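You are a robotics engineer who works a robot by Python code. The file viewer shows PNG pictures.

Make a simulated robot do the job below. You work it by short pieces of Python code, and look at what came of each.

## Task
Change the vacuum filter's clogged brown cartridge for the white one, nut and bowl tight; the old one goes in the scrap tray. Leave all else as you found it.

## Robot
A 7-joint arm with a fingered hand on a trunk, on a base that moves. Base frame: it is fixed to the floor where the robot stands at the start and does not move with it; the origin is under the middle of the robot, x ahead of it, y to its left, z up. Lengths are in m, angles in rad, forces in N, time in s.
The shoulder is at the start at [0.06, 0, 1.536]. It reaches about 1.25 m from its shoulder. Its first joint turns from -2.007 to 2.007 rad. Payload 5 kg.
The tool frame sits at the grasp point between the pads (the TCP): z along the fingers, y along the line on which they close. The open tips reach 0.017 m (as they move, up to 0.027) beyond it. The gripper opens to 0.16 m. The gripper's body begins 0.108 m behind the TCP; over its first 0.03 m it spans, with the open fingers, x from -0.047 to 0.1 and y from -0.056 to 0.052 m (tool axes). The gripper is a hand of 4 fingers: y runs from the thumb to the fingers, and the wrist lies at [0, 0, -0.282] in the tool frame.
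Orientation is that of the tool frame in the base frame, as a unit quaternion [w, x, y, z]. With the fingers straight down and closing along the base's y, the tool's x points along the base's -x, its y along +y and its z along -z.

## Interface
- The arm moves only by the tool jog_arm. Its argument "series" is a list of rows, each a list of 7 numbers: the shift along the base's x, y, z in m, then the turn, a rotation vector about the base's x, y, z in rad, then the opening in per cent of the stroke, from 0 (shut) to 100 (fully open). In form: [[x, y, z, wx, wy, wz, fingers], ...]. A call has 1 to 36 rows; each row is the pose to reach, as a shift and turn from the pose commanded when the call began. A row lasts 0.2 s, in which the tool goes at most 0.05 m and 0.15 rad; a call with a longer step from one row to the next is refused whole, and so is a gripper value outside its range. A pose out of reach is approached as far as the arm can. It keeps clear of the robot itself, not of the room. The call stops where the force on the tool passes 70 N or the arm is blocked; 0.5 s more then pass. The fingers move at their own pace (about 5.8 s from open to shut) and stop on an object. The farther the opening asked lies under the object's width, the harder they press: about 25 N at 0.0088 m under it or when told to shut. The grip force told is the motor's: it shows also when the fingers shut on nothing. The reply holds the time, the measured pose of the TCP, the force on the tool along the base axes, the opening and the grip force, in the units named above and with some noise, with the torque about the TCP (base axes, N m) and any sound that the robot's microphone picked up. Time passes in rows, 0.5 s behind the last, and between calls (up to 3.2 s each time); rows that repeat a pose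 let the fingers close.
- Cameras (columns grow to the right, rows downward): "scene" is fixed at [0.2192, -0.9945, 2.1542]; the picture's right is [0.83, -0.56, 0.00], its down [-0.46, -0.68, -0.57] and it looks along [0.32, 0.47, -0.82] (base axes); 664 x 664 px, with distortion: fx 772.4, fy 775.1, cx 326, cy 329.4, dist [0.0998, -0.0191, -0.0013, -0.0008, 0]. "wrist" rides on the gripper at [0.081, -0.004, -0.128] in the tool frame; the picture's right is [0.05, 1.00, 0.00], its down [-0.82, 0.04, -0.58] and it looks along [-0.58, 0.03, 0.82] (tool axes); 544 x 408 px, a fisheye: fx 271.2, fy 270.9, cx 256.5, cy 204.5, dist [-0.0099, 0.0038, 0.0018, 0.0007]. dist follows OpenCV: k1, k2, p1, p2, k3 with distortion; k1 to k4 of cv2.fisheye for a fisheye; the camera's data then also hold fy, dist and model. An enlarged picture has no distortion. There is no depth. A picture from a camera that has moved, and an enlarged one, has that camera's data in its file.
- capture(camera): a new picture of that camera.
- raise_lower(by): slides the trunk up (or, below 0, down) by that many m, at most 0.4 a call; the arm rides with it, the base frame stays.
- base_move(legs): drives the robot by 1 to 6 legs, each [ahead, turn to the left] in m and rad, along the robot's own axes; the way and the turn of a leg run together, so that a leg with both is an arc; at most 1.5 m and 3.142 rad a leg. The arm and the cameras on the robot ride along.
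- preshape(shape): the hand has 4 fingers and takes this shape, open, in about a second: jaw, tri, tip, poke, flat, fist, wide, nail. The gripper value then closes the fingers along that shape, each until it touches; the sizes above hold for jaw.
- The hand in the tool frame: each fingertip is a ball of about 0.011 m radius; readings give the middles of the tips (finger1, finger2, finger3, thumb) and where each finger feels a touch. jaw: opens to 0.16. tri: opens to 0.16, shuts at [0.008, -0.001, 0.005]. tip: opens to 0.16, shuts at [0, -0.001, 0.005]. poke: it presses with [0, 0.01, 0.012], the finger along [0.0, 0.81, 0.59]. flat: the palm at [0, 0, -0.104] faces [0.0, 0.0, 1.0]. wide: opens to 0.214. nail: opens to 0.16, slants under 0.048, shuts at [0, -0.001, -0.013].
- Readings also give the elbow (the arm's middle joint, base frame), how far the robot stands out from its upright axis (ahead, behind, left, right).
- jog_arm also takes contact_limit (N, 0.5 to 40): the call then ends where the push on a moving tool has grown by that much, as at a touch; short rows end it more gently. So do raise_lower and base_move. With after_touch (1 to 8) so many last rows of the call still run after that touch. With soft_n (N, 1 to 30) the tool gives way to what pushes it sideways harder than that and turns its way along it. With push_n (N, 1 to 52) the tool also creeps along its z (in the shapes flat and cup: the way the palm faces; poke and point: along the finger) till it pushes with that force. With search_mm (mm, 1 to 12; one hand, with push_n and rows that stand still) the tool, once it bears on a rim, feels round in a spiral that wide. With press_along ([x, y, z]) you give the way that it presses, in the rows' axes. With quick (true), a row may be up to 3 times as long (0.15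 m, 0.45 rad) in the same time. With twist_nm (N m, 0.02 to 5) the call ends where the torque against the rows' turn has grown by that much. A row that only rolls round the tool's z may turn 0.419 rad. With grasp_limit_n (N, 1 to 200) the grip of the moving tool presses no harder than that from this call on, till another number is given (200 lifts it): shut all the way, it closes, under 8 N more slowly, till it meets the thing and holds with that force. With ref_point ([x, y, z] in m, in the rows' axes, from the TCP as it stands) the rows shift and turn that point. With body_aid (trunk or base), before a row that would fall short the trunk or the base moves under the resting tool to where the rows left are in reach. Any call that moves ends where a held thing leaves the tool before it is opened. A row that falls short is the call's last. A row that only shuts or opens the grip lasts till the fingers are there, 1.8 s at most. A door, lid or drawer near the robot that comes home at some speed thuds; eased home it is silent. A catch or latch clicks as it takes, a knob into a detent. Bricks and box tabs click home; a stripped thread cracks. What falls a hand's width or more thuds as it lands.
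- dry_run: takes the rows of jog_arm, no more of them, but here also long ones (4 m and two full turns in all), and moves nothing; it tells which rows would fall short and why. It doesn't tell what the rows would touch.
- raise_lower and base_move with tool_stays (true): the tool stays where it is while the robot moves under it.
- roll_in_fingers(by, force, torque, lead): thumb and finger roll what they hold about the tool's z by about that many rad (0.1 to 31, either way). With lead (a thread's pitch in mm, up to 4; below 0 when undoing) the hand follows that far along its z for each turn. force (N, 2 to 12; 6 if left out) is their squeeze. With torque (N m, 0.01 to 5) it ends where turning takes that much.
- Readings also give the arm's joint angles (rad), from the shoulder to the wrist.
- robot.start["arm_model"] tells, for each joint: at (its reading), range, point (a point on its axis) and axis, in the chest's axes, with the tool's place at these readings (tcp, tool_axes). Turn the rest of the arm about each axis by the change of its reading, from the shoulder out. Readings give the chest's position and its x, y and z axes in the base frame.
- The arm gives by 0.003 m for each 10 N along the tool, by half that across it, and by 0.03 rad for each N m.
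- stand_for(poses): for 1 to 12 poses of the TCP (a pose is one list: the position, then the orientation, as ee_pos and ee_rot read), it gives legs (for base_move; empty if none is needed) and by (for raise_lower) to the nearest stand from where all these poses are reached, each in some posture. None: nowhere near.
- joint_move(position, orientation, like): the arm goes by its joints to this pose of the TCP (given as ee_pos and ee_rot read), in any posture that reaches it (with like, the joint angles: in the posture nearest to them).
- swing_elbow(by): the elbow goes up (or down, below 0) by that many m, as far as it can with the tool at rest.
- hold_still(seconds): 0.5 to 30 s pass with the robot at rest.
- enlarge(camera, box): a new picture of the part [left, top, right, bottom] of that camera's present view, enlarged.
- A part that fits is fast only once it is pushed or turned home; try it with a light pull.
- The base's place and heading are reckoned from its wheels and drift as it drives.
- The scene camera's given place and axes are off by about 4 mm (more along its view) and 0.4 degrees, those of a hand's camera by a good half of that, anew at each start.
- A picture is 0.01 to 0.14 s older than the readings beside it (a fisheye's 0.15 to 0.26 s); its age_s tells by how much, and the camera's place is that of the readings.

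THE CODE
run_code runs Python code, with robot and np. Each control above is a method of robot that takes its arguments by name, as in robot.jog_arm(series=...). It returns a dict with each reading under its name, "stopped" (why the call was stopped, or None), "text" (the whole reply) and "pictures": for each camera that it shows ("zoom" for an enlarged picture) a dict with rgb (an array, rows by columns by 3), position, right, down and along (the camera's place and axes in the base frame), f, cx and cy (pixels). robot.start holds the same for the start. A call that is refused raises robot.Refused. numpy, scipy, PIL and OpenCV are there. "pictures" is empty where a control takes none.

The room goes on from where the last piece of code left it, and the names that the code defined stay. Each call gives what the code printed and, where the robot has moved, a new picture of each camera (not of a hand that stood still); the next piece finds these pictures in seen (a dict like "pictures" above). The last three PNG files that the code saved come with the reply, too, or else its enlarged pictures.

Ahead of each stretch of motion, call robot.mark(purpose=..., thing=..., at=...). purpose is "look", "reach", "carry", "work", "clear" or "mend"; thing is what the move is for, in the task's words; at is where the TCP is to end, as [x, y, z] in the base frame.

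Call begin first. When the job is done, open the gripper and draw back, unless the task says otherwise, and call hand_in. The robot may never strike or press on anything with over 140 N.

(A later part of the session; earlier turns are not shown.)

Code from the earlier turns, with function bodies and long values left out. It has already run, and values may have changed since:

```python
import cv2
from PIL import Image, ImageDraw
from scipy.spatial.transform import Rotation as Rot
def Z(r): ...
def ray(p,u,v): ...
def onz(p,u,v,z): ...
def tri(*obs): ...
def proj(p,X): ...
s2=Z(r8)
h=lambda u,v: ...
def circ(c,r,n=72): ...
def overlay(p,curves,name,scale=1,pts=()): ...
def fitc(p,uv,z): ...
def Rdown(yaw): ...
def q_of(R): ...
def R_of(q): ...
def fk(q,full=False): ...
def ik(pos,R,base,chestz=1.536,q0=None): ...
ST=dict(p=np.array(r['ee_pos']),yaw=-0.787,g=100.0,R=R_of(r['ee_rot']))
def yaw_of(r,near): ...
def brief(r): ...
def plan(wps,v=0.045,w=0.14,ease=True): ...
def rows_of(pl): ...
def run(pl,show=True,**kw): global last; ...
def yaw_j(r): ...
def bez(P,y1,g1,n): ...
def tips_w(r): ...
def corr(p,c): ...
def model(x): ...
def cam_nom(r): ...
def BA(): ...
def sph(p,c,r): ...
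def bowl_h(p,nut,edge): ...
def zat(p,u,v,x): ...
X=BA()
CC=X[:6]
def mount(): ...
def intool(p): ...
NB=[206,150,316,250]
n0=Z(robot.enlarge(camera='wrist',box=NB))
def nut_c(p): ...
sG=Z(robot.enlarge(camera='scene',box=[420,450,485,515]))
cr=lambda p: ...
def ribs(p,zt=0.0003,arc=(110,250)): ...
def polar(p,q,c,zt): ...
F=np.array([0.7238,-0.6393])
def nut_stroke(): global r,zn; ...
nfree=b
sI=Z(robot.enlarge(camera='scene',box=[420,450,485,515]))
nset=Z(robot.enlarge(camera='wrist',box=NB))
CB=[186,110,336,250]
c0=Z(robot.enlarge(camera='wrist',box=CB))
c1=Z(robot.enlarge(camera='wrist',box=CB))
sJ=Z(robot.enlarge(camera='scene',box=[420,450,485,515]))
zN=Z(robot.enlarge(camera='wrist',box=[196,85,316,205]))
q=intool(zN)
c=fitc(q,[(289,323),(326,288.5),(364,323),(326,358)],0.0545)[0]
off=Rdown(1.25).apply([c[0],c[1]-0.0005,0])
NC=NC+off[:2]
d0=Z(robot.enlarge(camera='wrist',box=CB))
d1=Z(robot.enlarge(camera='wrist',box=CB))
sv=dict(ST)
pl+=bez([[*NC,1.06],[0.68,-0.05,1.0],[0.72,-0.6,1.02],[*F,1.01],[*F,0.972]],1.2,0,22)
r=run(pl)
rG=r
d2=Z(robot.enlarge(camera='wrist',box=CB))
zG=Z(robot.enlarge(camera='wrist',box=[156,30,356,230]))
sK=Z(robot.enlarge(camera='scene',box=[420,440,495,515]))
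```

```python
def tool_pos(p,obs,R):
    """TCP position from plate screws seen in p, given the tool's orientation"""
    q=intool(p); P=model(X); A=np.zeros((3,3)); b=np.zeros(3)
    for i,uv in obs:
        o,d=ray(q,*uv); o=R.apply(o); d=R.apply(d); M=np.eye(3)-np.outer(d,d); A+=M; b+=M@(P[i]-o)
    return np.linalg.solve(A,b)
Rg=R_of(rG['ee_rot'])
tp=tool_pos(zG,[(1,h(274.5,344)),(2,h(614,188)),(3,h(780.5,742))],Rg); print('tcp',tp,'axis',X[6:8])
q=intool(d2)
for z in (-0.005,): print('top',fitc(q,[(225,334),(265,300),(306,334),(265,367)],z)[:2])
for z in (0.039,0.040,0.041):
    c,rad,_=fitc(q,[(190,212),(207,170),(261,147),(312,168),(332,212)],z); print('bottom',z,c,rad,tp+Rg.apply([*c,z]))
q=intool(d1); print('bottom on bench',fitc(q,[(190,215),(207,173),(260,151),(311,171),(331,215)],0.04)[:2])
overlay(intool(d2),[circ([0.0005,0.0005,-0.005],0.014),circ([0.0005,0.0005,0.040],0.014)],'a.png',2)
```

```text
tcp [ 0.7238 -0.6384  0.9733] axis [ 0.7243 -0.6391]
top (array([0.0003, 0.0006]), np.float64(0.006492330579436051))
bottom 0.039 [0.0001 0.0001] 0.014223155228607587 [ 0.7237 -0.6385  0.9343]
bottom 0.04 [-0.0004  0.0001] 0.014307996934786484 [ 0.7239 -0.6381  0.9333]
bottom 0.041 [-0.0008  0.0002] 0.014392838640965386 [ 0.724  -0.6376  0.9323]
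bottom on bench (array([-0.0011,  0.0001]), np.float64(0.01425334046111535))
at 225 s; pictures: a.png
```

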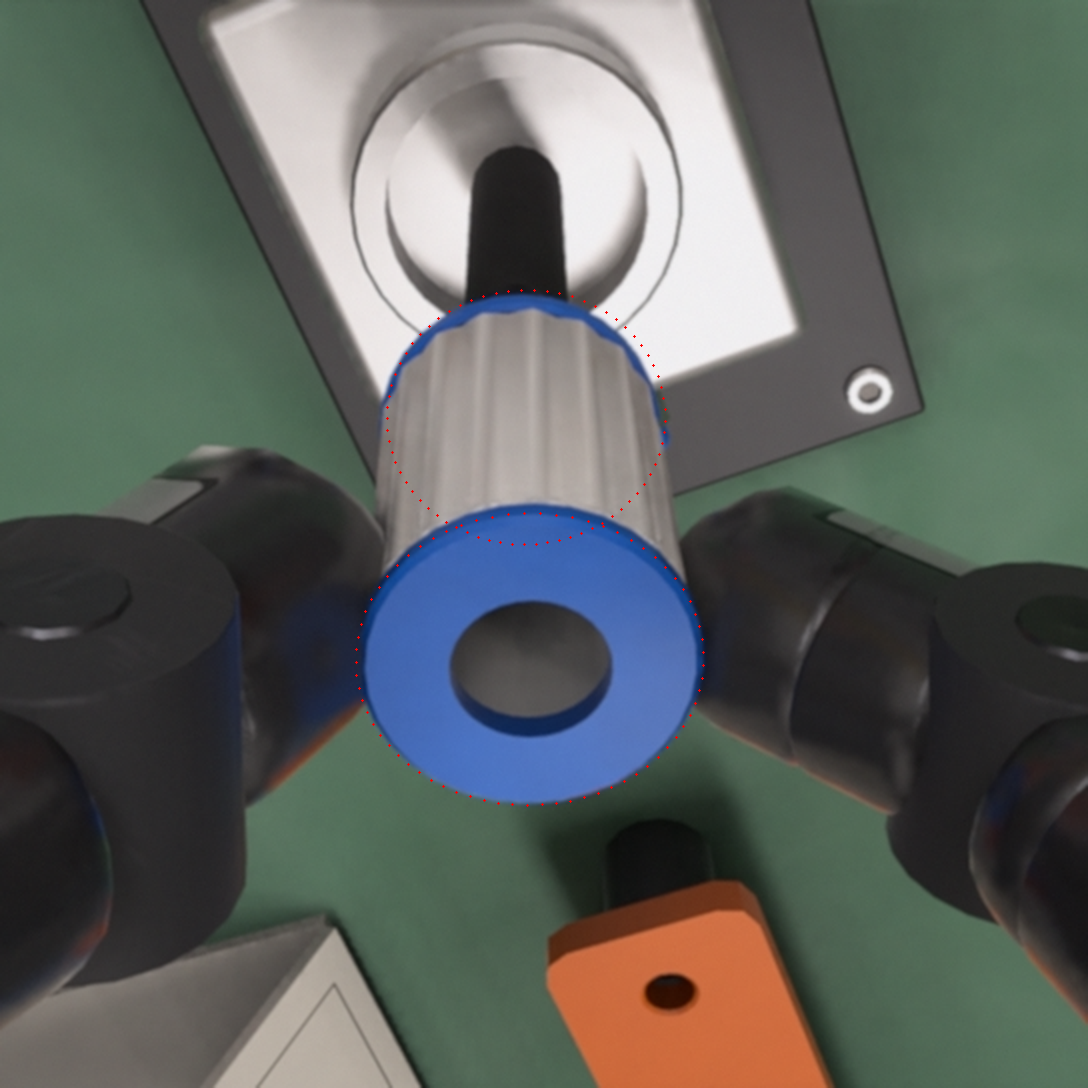

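```python
ST['p']=np.array([0.7238,-0.6386,0.973]); F=np.array([0.7243,-0.6391])
r=run(plan([([*F,0.962],None,0,1),([*F,0.908],None,0,11),([*F,0.898],None,0,5)]),contact_limit=4)
d3=Z(robot.enlarge(camera='wrist',box=CB))
Image.fromarray(np.hstack([c1['rgb'],d3['rgb']])).save('a.png')
```

```text
time_s: 228.9
ee_pos: [0.7239, -0.6391, 0.9034]
ee_rot: [0.001, -0.564, 0.826, -0.001]
ft_force: [-1.0, 0.7, 1.6]
ft_torque: [0.03, 0.05, 0.01]
finger_gap: 0.0248
grip_force: 12.1
shape: tip
fingertips: [[0.0302, 0.0956, 0.0035], [0.0005, 0.0214, 0.0058], [-0.0303, 0.0955, 0.0058], [0.0005, -0.0228, 0.0036]]
touch: [-, [0.0008, 0.0128, 0.0061], -, [-0.0016, -0.0129, 0.0037]]
joint angles: [0.225, 1.36, 0.403, 1.663, -1.264, 0.414, -2.456]
joints allow a turn about the tool's z of: [6.283, -0.524]
stopped in row 17: the force on the tool changed by as much as was asked; the commanded pose now lies on the row's line, as far along as the tool got
stopped: stopped in row 17: the force on the tool changed by as much as was asked; the commanded pose now lies on the row's line, as far along as the tool got | cmd [ 0.7239 -0.6391  0.9034] 1.198 meas yaw 1.198
at 229 s; pictures: scene, wrist, a.png
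```

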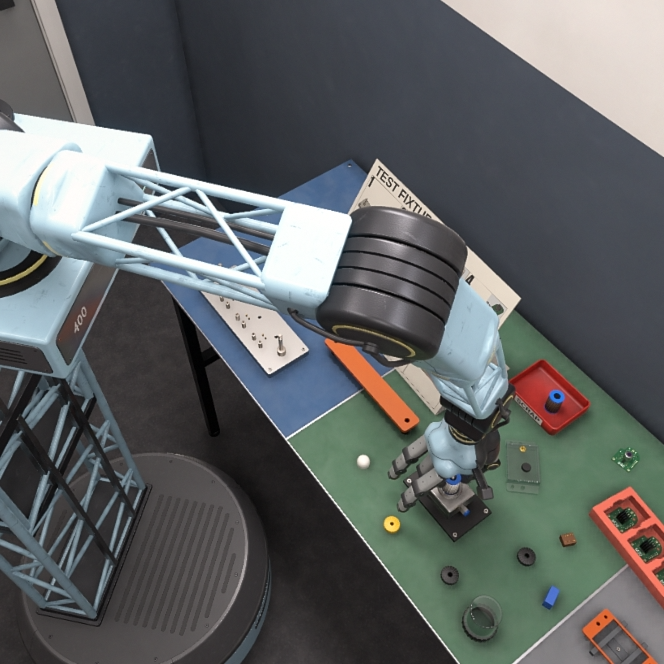

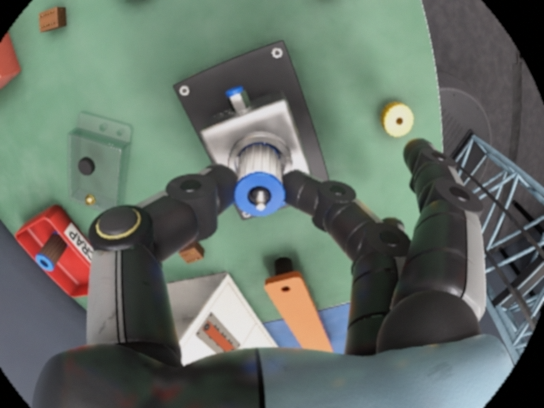

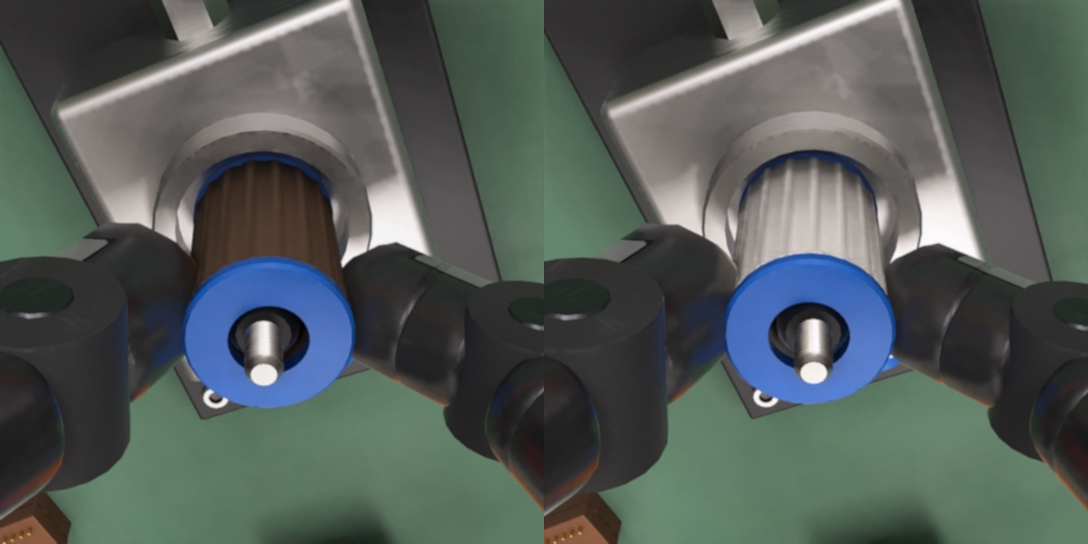

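```python
ST['p']=np.array([0.7245,-0.6391,0.9028]); ST['yaw']=1.2
robot.mark(purpose='clear',thing='white cartridge',at=[*map(float,F),0.945])
r=run(plan([(None,None,19,1),(None,None,25,1),([*F,0.92],None,25,1),([*F,0.942],None,25,1)]),show=False)
print(onz(intool(nset),*nut_c(nset)[0][0],0.004))
NS=np.array([0.6072,-0.6294])
robot.mark(purpose='reach',thing='nut',at=[*map(float,NS),0.838])
pl=[(np.array(p),1.2,25) for p in ([0.712,-0.638,0.955],[0.678,-0.635,0.958],[0.638,-0.632,0.948],[0.612,-0.63,0.915],[*NS,0.875],[*NS,0.852],[*NS,0.842])]
r=run(pl)
e0=Z(robot.enlarge(camera='wrist',box=NB)); sL=Z(robot.enlarge(camera='scene',box=[420,450,485,515]))
print(nut_c(e0)[0],onz(intool(e0),*nut_c(e0)[0][0],0.842-0.8343))
Image.fromarray(np.hstack([nset['rgb'],e0['rgb']])).save('a.png'); Image.fromarray(np.hstack([sI['rgb'],sL['rgb']])).save('b.png')
```

```text
[-0.0007  0.0007  0.004 ]
time_s: 232.9
ee_pos: [0.6063, -0.6289, 0.8425]
ee_rot: [0.001, -0.565, 0.825, -0.001]
ft_force: [-0.3, -0.2, 0.7]
ft_torque: [0.02, 0.01, 0.0]
finger_gap: 0.0405
grip_force: 0.0
shape: tip
fingertips: [[0.0301, 0.1254, -0.0156], [-0.0003, 0.0307, 0.0057], [-0.0301, 0.1225, -0.0122], [-0.0001, -0.0318, 0.0037]]
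joint angles: [0.211, 1.403, 0.195, 1.792, -1.822, 0.197, -1.909]
joints allow a turn about the tool's z of: [4.189, -2.269]
stopped: None | cmd [ 0.6072 -0.6294  0.842 ] 1.2 meas yaw 1.201

((253.6879119873047, 202.20907592773438), (48.40719985961914, 55.736778259277344), 89.71946716308594) [-0.0007 -0.0005  0.0077]
at 233 s; pictures: scene, wrist, a.png, b.png
```

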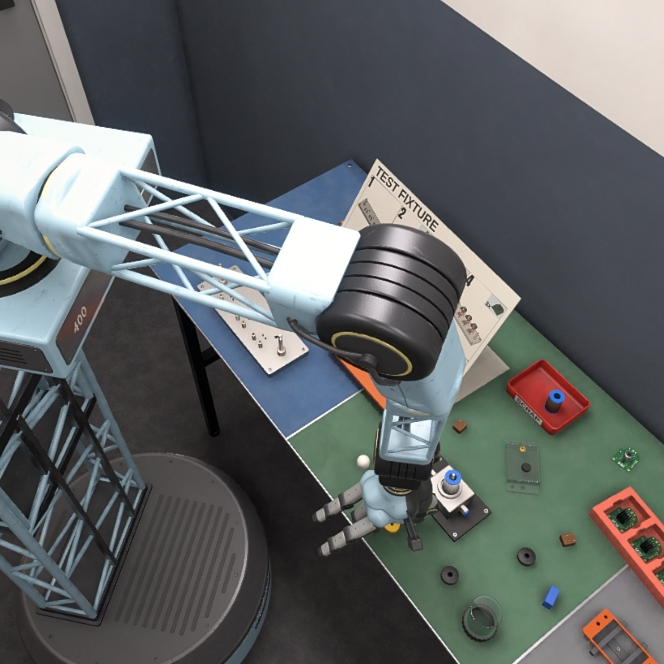

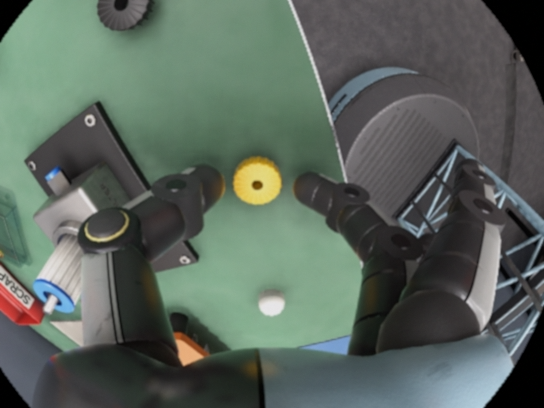

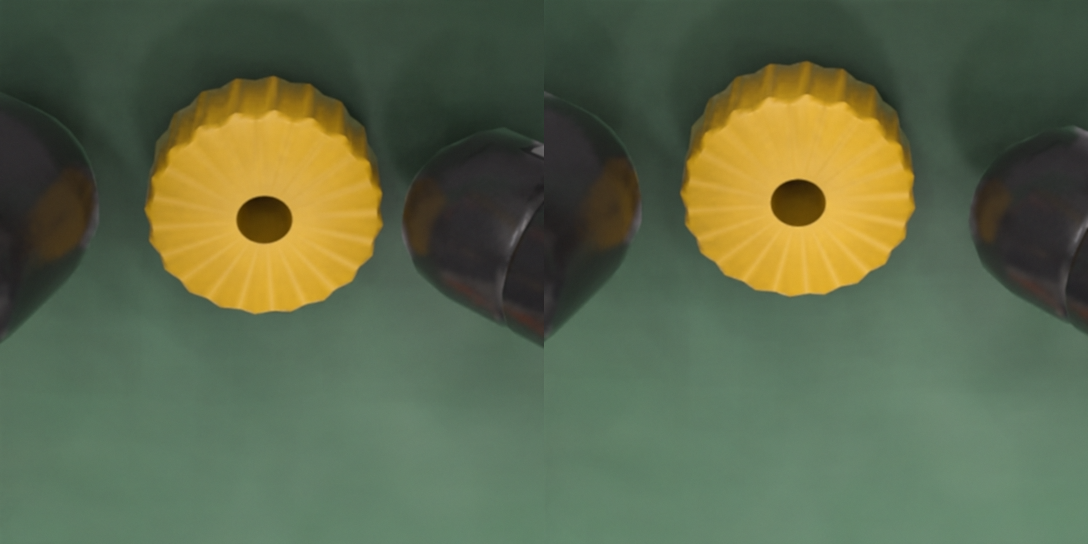

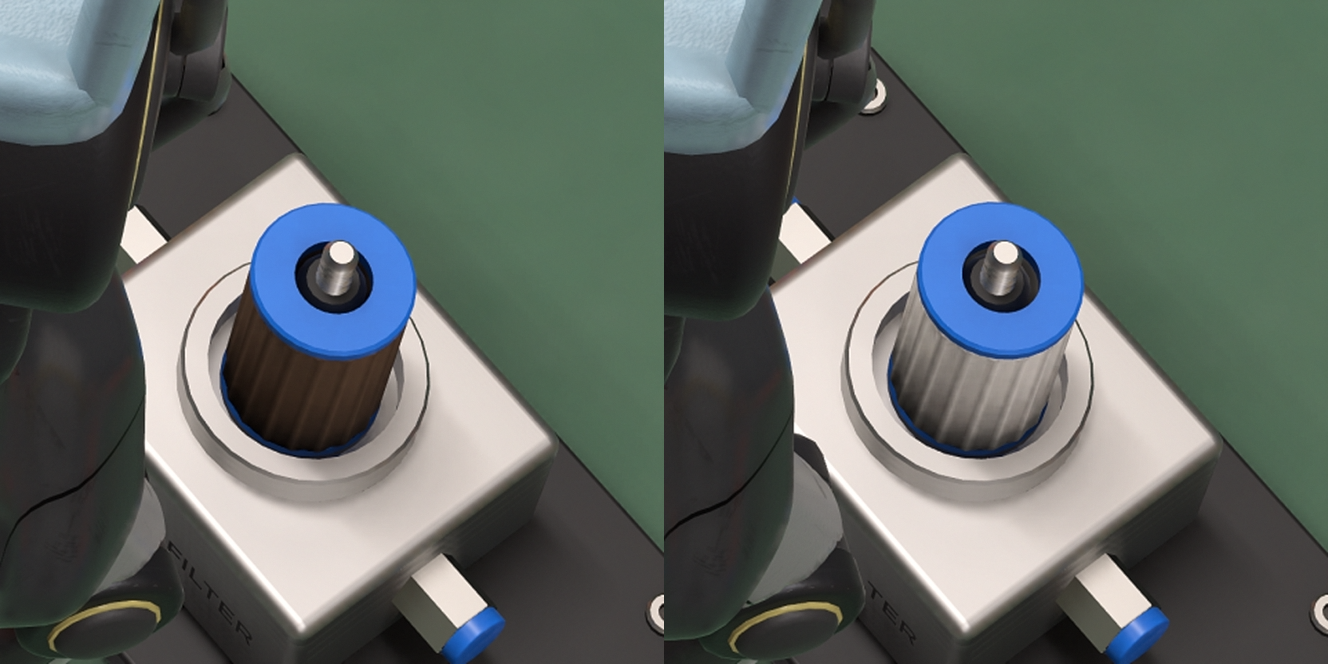

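```python
NS=NS+Rdown(1.2).apply([-0.0003,-0.0002,0])[:2]
r=run(plan([([*NS,0.8375],None,21,2)]),show=False); print(r['ee_pos'],r['ft_force'],r.get('touch'),r['finger_gap'])
e1=Z(robot.enlarge(camera='wrist',box=NB))
r=run(plan([(None,None,0,1),(None,None,0,1)]),grasp_limit_n=8)
e2=Z(robot.enlarge(camera='wrist',box=NB))
Image.fromarray(np.hstack([e1['rgb'],e2['rgb']])).save('a.png')
```

```text
[0.6062, -0.6293, 0.8373] [-0.3, -0.6, 1.2] [None, [-0.0016, 0.0107, 0.0045], None, [0.0008, -0.0186, 0.006]] 0.0319
time_s: 235.8
ee_pos: [0.6058, -0.6285, 0.8385]
ee_rot: [0.0, -0.565, 0.825, -0.001]
ft_force: [-1.1, 0.7, 4.8]
mean force: [-1.28, 0.12, 5.44]
ft_torque: [-0.04, 0.02, 0.02]
finger_gap: 0.0234
grip_force: 8.3
shape: tip
fingertips: [[0.0299, 0.1051, -0.0012], [-0.0001, 0.0232, 0.0065], [-0.0298, 0.1064, -0.0004], [-0.0005, -0.0218, 0.0047]]
touch: [-, [0.0006, 0.017, 0.0088], -, [0.0009, -0.0143, 0.0078]]
joint angles: [0.213, 1.408, 0.197, 1.785, -1.827, 0.199, -1.906]
joints allow a turn about the tool's z of: [4.189, -2.269]
stopped: None | cmd [ 0.6075 -0.6292  0.8375] 1.2 meas yaw 1.201
at 236 s; pictures: scene, wrist, a.png
```

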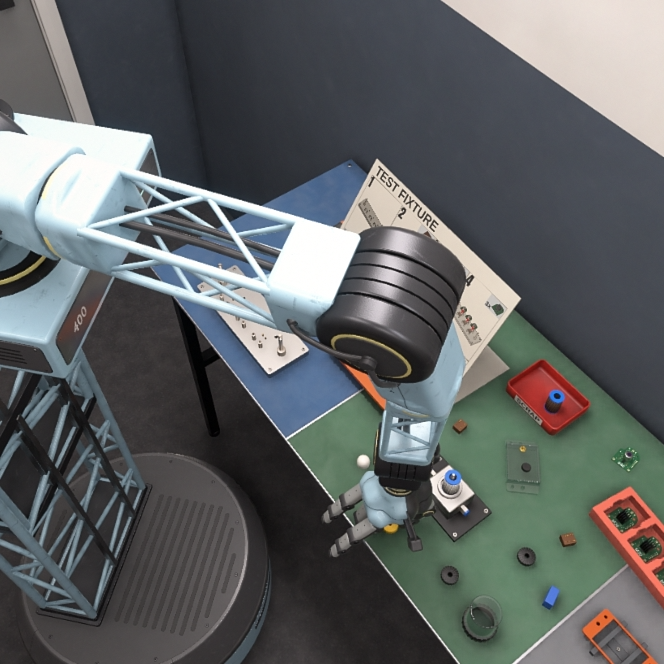

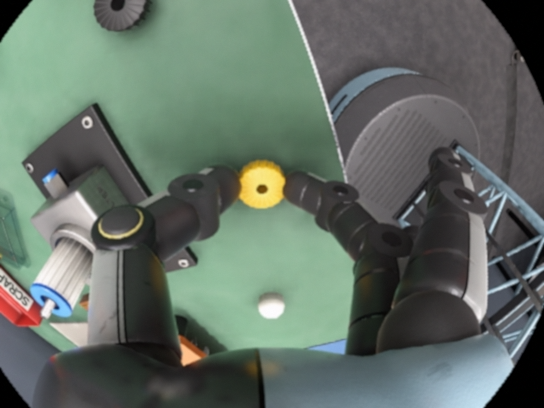

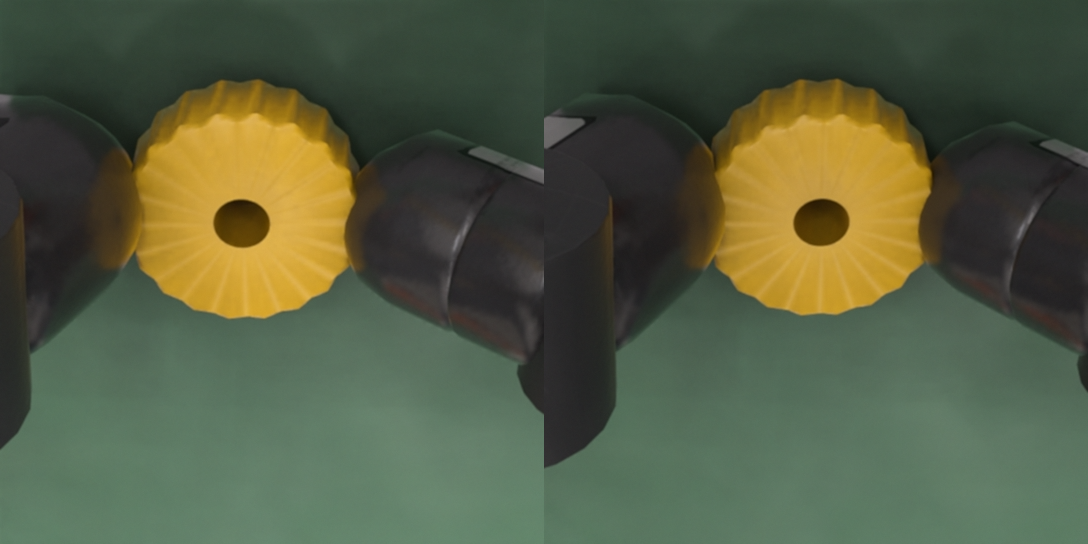

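```python
robot.mark(purpose='carry',thing='nut',at=[*map(float,F),0.93])
r=run(plan([([*NS,0.842],None,0,1),([*NS,0.858],None,0,2)]),show=False); print(r['ee_pos'],r['grip_force'],r.get('touch'),r['finger_gap'],r['stopped'])
e3=Z(robot.enlarge(camera='wrist',box=NB)); print(nut_c(e3))
assert r['finger_gap']>0.02 and not r['stopped'] and abs(nut_c(e3)[0][0][1]-222)<12
pl=[(np.array(p),1.2,0) for p in ([*NS,0.885],[0.612,-0.63,0.92],[0.635,-0.632,0.95],[0.672,-0.635,0.962],[0.707,-0.638,0.961],[0.722,-0.639,0.952],[*F,0.943])]
r=run(pl); rH=r
e4=Z(robot.enlarge(camera='wrist',box=NB)); print(nut_c(e4))
zH=Z(robot.enlarge(camera='wrist',box=[156,30,356,230]))
sM=Z(robot.enlarge(camera='scene',box=[420,450,485,515]))
Image.fromarray(np.hstack([e3['rgb'],e4['rgb']])).save('a.png'); overlay(corr(zH,CC),[],'b.png',2,pts=model(X)[:4]); Image.fromarray(sM['rgb']).save('c.png')
```

```text
[0.6066, -0.6294, 0.8583] 7.6 [None, [-0.0006, 0.0149, 0.0064], None, [0.001, -0.0121, 0.0039]] 0.0234 None
(((275.5065002441406, 221.63784790039062), (48.29164505004883, 56.87520980834961), 83.72917175292969), array([  163,    80,   223,   235, 36989], dtype=int32))
time_s: 238.7
ee_pos: [0.7236, -0.6393, 0.9437]
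ee_rot: [0.0, -0.565, 0.825, 0.0]
ft_force: [-0.2, -0.4, 0.4]
ft_torque: [0.0, 0.01, 0.0]
finger_gap: 0.0234
grip_force: 8.2
shape: tip
fingertips: [[0.0297, 0.097, 0.0041], [-0.0001, 0.0232, 0.0065], [-0.0298, 0.0942, 0.0044], [-0.0005, -0.0218, 0.0047]]
touch: [-, [0.0, 0.015, 0.0062], -, [0.0014, -0.0116, 0.0037]]
joint angles: [0.253, 1.292, 0.438, 1.717, -1.225, 0.447, -2.491]
joints allow a turn about the tool's z of: [6.283, -0.524]
stopped: None | cmd [ 0.7243 -0.6391  0.943 ] 1.2 meas yaw 1.201

(((275.24005126953125, 221.6526336669922), (49.03502655029297, 57.44852066040039), 84.12197875976562), array([  168,    80,   216,   235, 36394], dtype=int32))
at 239 s; pictures: scene, wrist, a.png, b.png, c.png
```

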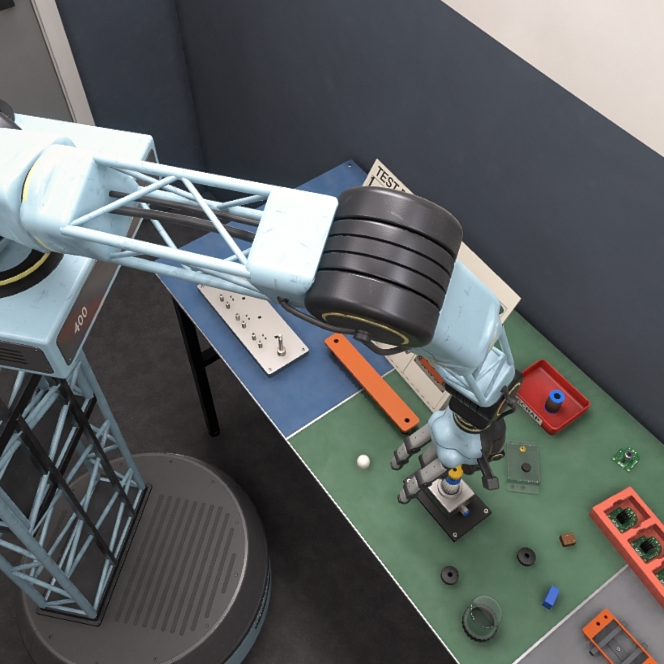

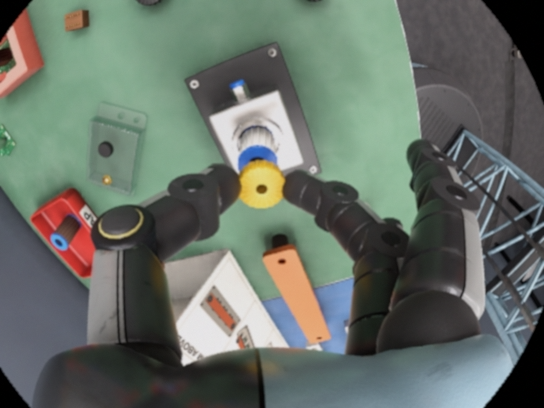

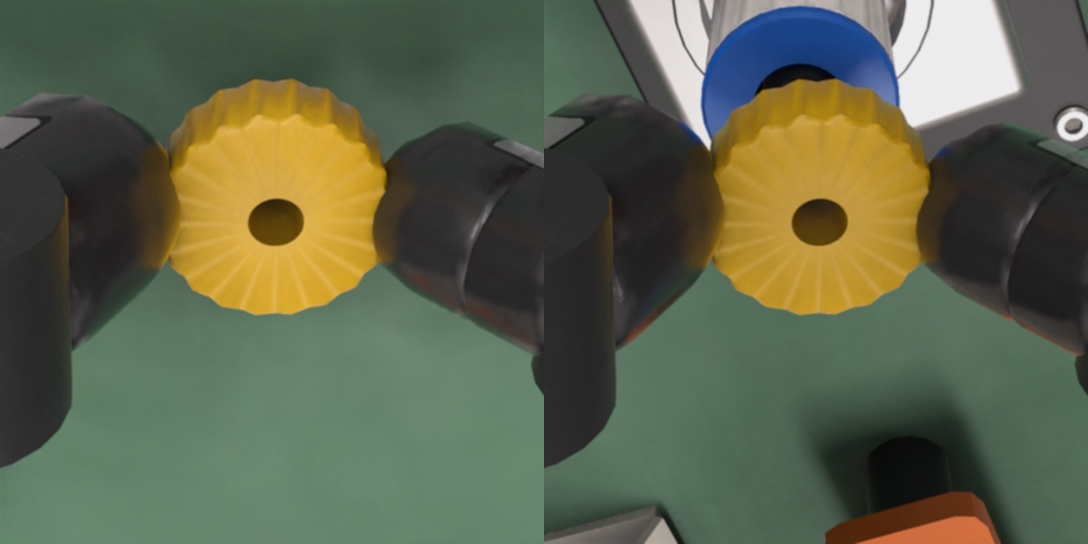

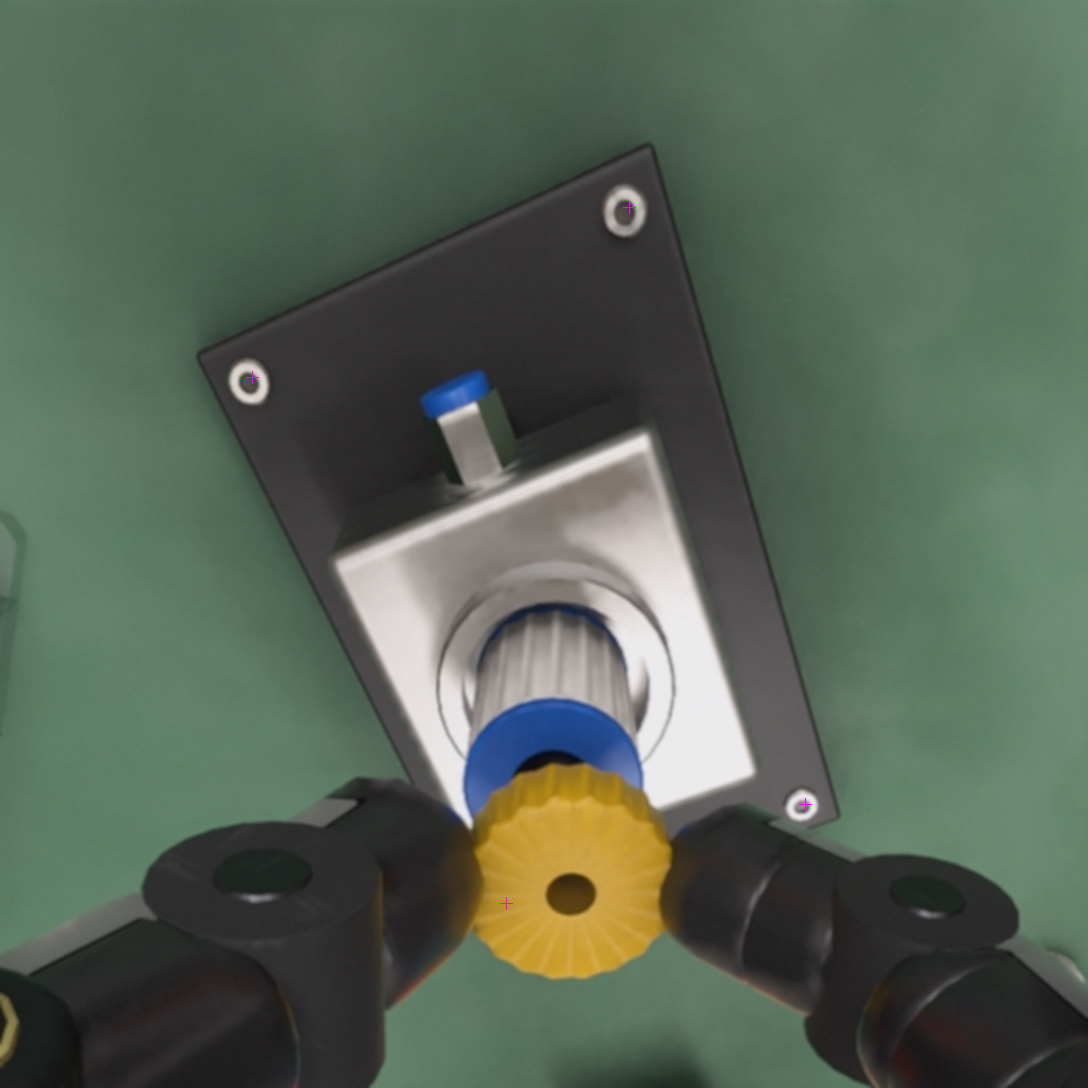

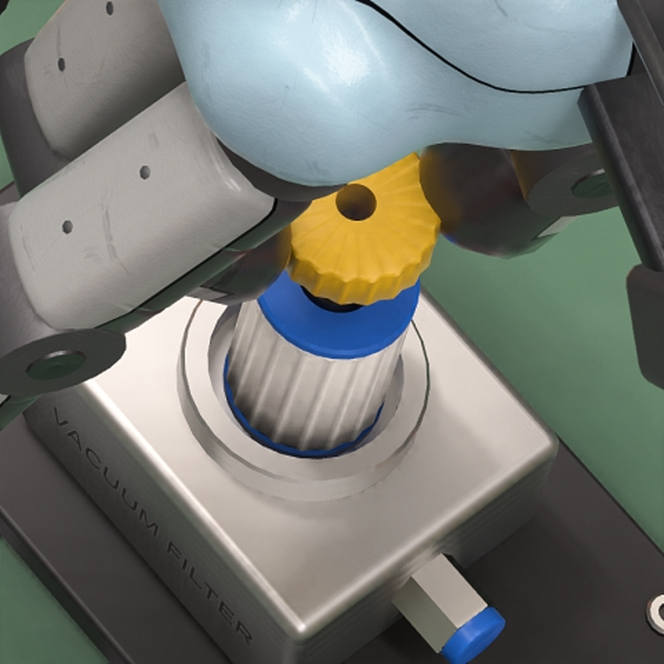

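```python
Rh=R_of(rH['ee_rot'])
tp=tool_pos(zH,[(1,h(249,382)),(2,h(624.5,211)),(3,h(801.5,805))],Rh); print('tcp',tp)
def world_cam(p,tp,R):
    q=intool(p); q=dict(q); q['position']=tp+R.apply(q['position'])
    for k in('right','down','along'): q[k]=R.apply(q[k])
    return q
def scene_cam(p):
    q=dict(p); Rz=Rot.from_rotvec([0,0,0.007]); a=onz(s2,346,240,0.9223)
    q['position']=model(X)[4]+Rz.apply(np.array(p['position'])-a)
    for k in('right','down','along'): q[k]=Rz.apply(p[k])
    return q
Pn,err=tri((world_cam(e4,tp,Rh),*nut_c(e4)[0][0]),(scene_cam(sM),356,202)); print('nut top',Pn,err,'in tool',Rh.inv().apply(Pn-tp))
print('rod tip by scene',onz(scene_cam(sL),341,252,0.9178))
for z in (0.003,0.0035,0.004): n=onz(intool(e4),*nut_c(e4)[0][0],z); print(n,tp+Rh.apply(n))
n=onz(intool(e3),*nut_c(e3)[0][0],0.0035)
overlay(intool(e3),[circ(n,0.0142),circ(n+[0,0,0.0095],0.0142),circ(n,0.0033)],'a.png',2)
n=onz(intool(n0),*nut_c(n0)[0][0],0.0003)
overlay(intool(n0),[circ(n,0.0142),circ(n+[0,0,0.0095],0.0142),circ(n,0.0033)],'b.png',2)
Image.fromarray(np.hstack([np.array(Image.open('a.png'))[100:720,260:820],np.array(Image.open('b.png'))[100:720,240:800]])).save('c.png')
import os; os.remove('a.png'); os.remove('b.png')
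```

```text
tcp [ 0.7238 -0.6409  0.9441]
nut top [ 0.722  -0.6403  0.942 ] [8.425797589657616e-05, 8.425797589669632e-05] in tool [0.0001 0.0019 0.0021]
rod tip by scene [ 0.724  -0.6391  0.9178]
[-0.0004  0.002   0.003 ] [ 0.7221 -0.6398  0.9411]
[-0.0007  0.002   0.0035] [ 0.7222 -0.6395  0.9406]
[-0.001   0.0021  0.004 ] [ 0.7223 -0.6392  0.9401]
at 239 s; pictures: c.png
```

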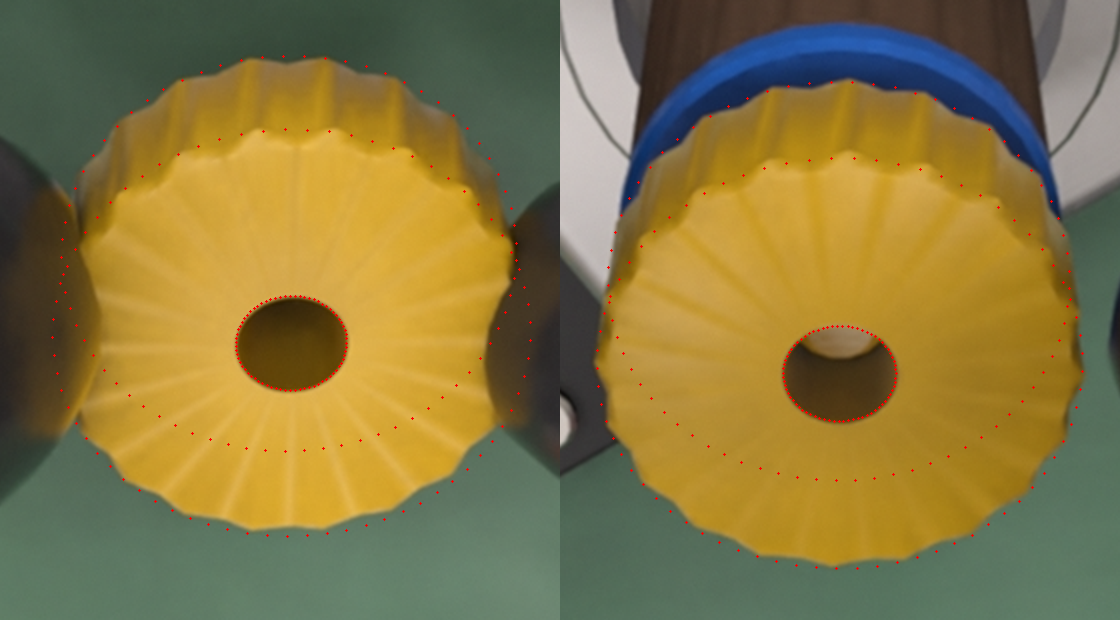

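```python
ST['p']=np.array([0.7238,-0.6406,0.944]); T0=ST['p'][:2]+np.array([0.0021,0.0008])
r=run(plan([([*T0,0.940],None,0,1),([*T0,0.924],None,0,10)]),contact_limit=2.5); rI=r
e5=Z(robot.enlarge(camera='wrist',box=NB)); print(nut_c(e5))
sN=Z(robot.enlarge(camera='scene',box=[420,450,485,515]))
Image.fromarray(np.hstack([nfree['rgb'],e5['rgb']])).save('a.png'); Image.fromarray(np.hstack([sG['rgb'],sN['rgb']])).save('b.png')
```

```text
time_s: 240.2
ee_pos: [0.7261, -0.6386, 0.936]
ee_rot: [0.001, -0.565, 0.825, -0.001]
ft_force: [-1.3, -0.8, 0.3]
ft_torque: [-0.03, 0.01, 0.03]
finger_gap: 0.0235
grip_force: 7.3
shape: tip
fingertips: [[0.0297, 0.097, 0.0041], [-0.0001, 0.0232, 0.0065], [-0.0298, 0.0942, 0.0044], [-0.0005, -0.0218, 0.0047]]
touch: [-, [-0.0003, 0.0148, 0.0054], -, [0.0003, -0.0121, 0.0043]]
joint angles: [0.243, 1.304, 0.431, 1.707, -1.23, 0.438, -2.482]
joints allow a turn about the tool's z of: [6.283, -0.524]
stopped in row 5: the force on the tool changed by as much as was asked; the commanded pose now lies on the row's line, as far along as the tool got
stopped: stopped in row 5: the force on the tool changed by as much as was asked; the commanded pose now lies on the row's line, as far along as the tool got | cmd [ 0.7261 -0.6386  0.936 ] 1.201 meas yaw 1.201

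(((274.5419006347656, 223.8898162841797), (49.23947525024414, 57.791141510009766), 85.47679138183594), array([  168,    82,   216,   235, 36144], dtype=int32))
at 240 s; pictures: scene, wrist, a.png, b.png
```

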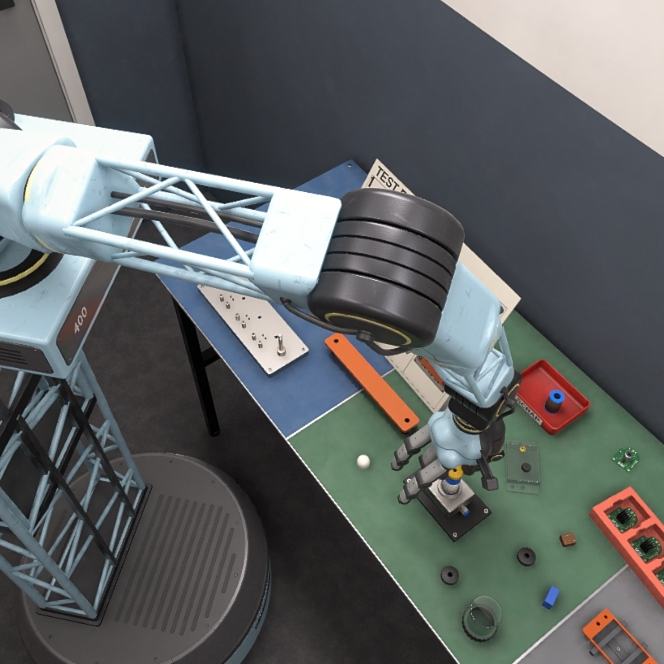

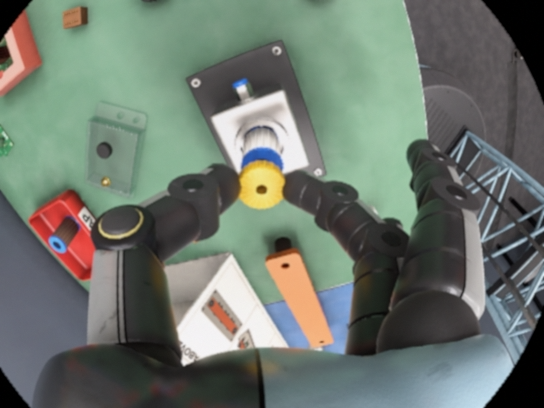

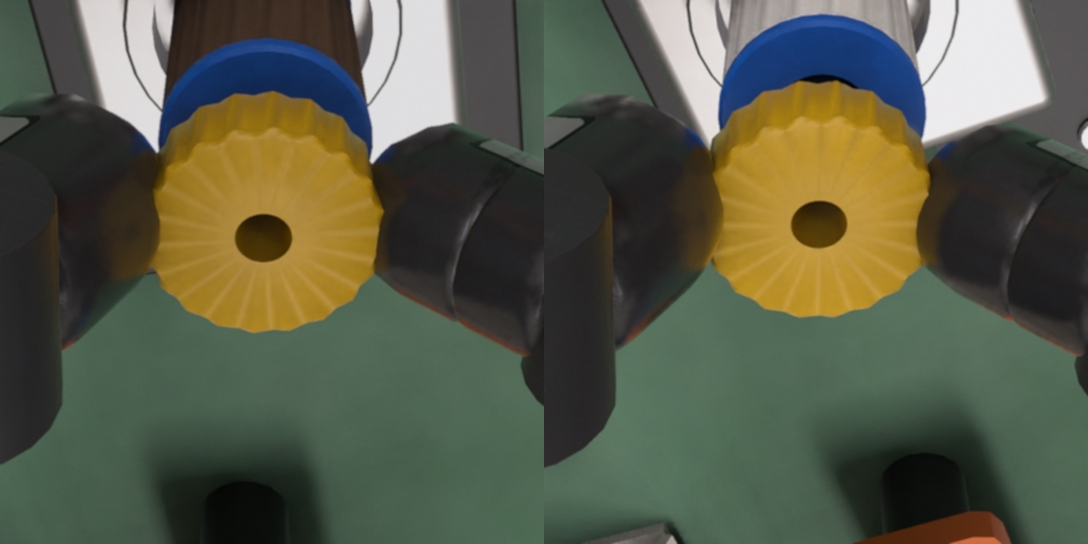

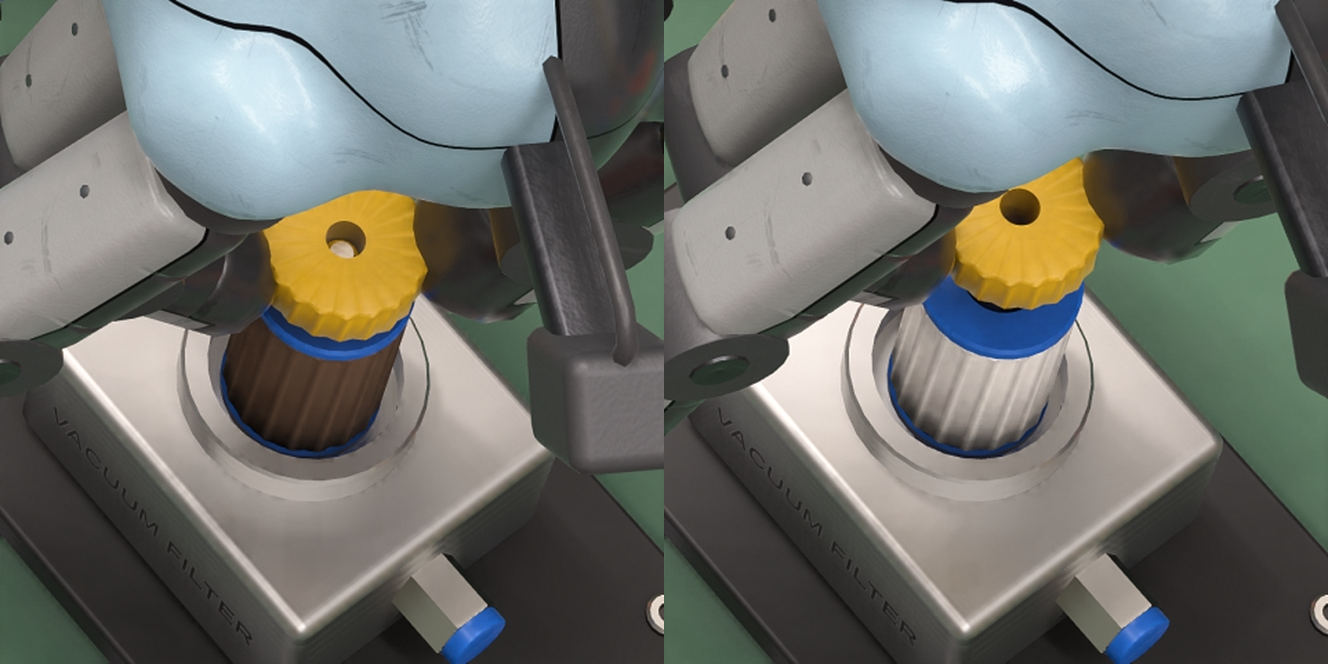

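```python
def find_screws(p,r,idx=(0,1,2,3)):
    q=world_cam(p,np.array(r['ee_pos']),R_of(r['ee_rot'])); g=p['rgb'].min(2).astype(np.float32); out=[]
    for i in idx:
        u,v=proj(q,model(X)[i])[0]; u0,v0=int(u),int(v); w=22
        if not(w<u0<g.shape[1]-w and w<v0<g.shape[0]-w): continue
        s=g[v0-w:v0+w,u0-w:u0+w]; t=(np.median(s)+s.max())/2; m=(s>t).astype(np.uint8)
        cs,hi=cv2.findContours(m,cv2.RETR_CCOMP,cv2.CHAIN_APPROX_NONE)
        if hi is None: continue
        ok=[c for c,hh in zip(cs,hi[0]) if hh[2]>=0 and 90<cv2.contourArea(c)<900]
        if len(ok)==1:
            M=cv2.moments(ok[0]); out.append((i,(u0-w+M['m10']/M['m00'],v0-w+M['m01']/M['m00'])))
    return out
def locate(r):
    p=Z(robot.enlarge(camera='wrist',box=[156,30,356,230])); ob=find_screws(p,r); tp=tool_pos(p,ob,R_of(r['ee_rot'])); print('screws',[i for i,_ in ob],'tcp',tp); return tp
tp=locate(rI); Ri=R_of(rI['ee_rot'])
print(nut_c(sN)[0],nut_c(sG)[0],nut_c(sM)[0])
Pn,err=tri((world_cam(e5,tp,Ri),*nut_c(e5)[0][0]),(scene_cam(sN),*nut_c(sN)[0][0])); print('nut top',Pn,err,'in tool',Ri.inv().apply(Pn-tp))
for z in (0.932,0.933,0.934): print(onz(scene_cam(sN),*nut_c(sN)[0][0],z), onz(world_cam(e5,tp,Ri),*nut_c(e5)[0][0],z))
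print('orig',onz(scene_cam(sG),*nut_c(sG)[0][0],0.9223))
```

```text
screws [1, 2, 3] tcp [ 0.7273 -0.6398  0.9353]
Traceback (most recent call last):
  File "code57", line 17, in <module>
    print(nut_c(sN)[0],nut_c(sG)[0],nut_c(sM)[0])
          ~~~~~^^^^
  File "code34", line 5, in nut_c
    cs,hi=cv2.findContours(m,cv2.RETR_CCOMP,cv2.CHAIN_APPROX_NONE); inner=[c for c,hh in zip(cs,hi[0]) if hh[3]>=0]; c=max(inner,key=cv2.contourArea)
                                                                                                                       ~~~^^^^^^^^^^^^^^^^^^^^^^^^^^^
ValueError: max() iterable argument is empty
at 240 s; pictures: 196_zoom.png
```

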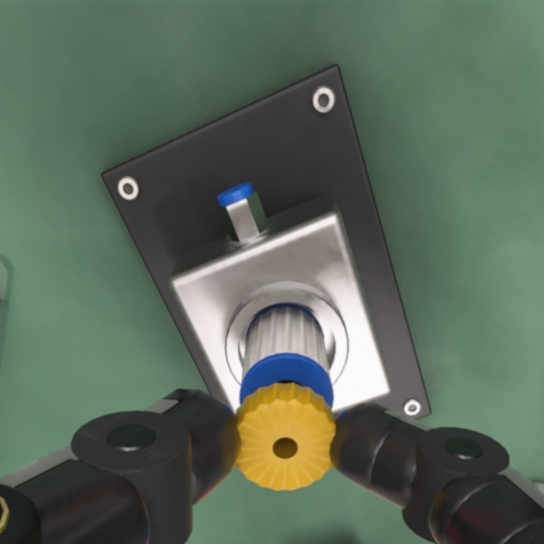

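```python
uv=(1020.5-664,206.5)
Pn,err=tri((world_cam(e5,tp,Ri),*nut_c(e5)[0][0]),(scene_cam(sN),*uv)); print('nut top',Pn,err,'in tool',Ri.inv().apply(Pn-tp))
for z in (0.932,0.933,0.934): print(onz(scene_cam(sN),*uv,z), onz(world_cam(e5,tp,Ri),*nut_c(e5)[0][0],z))
# check the scene camera's vertical with the collar and post foot
print(fitc(scene_cam(sJ),[(184,360),(305,254),(428,372),(310,480)],0.8695)[:2],fitc(scene_cam(sI),[(251,275),(332,203),(416,282),(335,354)],0.907)[:2])
```

```text
nut top [ 0.7259 -0.6379  0.9315] [1.1853332399861277e-06, 1.1853332396930994e-06] in tool [-0.0013  0.002   0.0039]
[ 0.7257 -0.6381  0.932 ] [ 0.7258 -0.6382  0.932 ]
[ 0.7253 -0.6383  0.933 ] [ 0.7256 -0.6388  0.933 ]
[ 0.7249 -0.6386  0.934 ] [ 0.7255 -0.6394  0.934 ]
(array([ 0.7247, -0.6389]), np.float64(0.021027403779865585)) (array([ 0.7243, -0.6391]), np.float64(0.013865649871148343))
at 240 s; pictures: none, as the robot has not moved
```

```python
ST['p']=tp.copy(); ST['yaw']=1.2; T0=tp[:2]+np.array([-0.0013,-0.0005])
r=run(plan([([*T0,0.9358],None,0,1),([*T0,0.924],None,0,8)]),contact_limit=3); rI=r
e5=Z(robot.enlarge(camera='wrist',box=NB)); print(nut_c(e5))
sN=Z(robot.enlarge(camera='scene',box=[420,450,485,515])); tp=locate(r)
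Image.fromarray(np.hstack([nfree['rgb'],e5['rgb']])).save('a.png'); Image.fromarray(np.hstack([sG['rgb'],sN['rgb']])).save('b.png')
```

```text
time_s: 242.4
ee_pos: [0.7243, -0.6387, 0.9294]
ee_rot: [0.0, -0.565, 0.825, 0.0]
ft_force: [-0.9, -1.1, 1.1]
ft_torque: [0.05, 0.04, 0.01]
finger_gap: 0.024
grip_force: 7.8
shape: tip
fingertips: [[0.0297, 0.097, 0.0041], [-0.0003, 0.0222, 0.006], [-0.0298, 0.0942, 0.0044], [-0.0002, -0.0221, 0.0036]]
touch: [-, [0.0003, 0.0135, 0.0064], -, [0.0, -0.0128, 0.004]]
joint angles: [0.241, 1.312, 0.424, 1.7, -1.234, 0.435, -2.48]
joints allow a turn about the tool's z of: [6.283, -0.524]
stopped in row 8: the force on the tool changed by as much as was asked; the commanded pose now lies on the row's line, as far along as the tool got
stopped: stopped in row 8: the force on the tool changed by as much as was asked; the commanded pose now lies on the row's line, as far along as the tool got | cmd [ 0.7243 -0.6387  0.9294] 1.201 meas yaw 1.201

(((270.09320068359375, 223.05259704589844), (50.07387161254883, 58.168800354003906), 89.00165557861328), array([  165,    82,   215,   235, 34686], dtype=int32))
screws [1, 2] tcp [ 0.7254 -0.64    0.9292]
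at 242 s; pictures: scene, wrist, a.png, b.png
```

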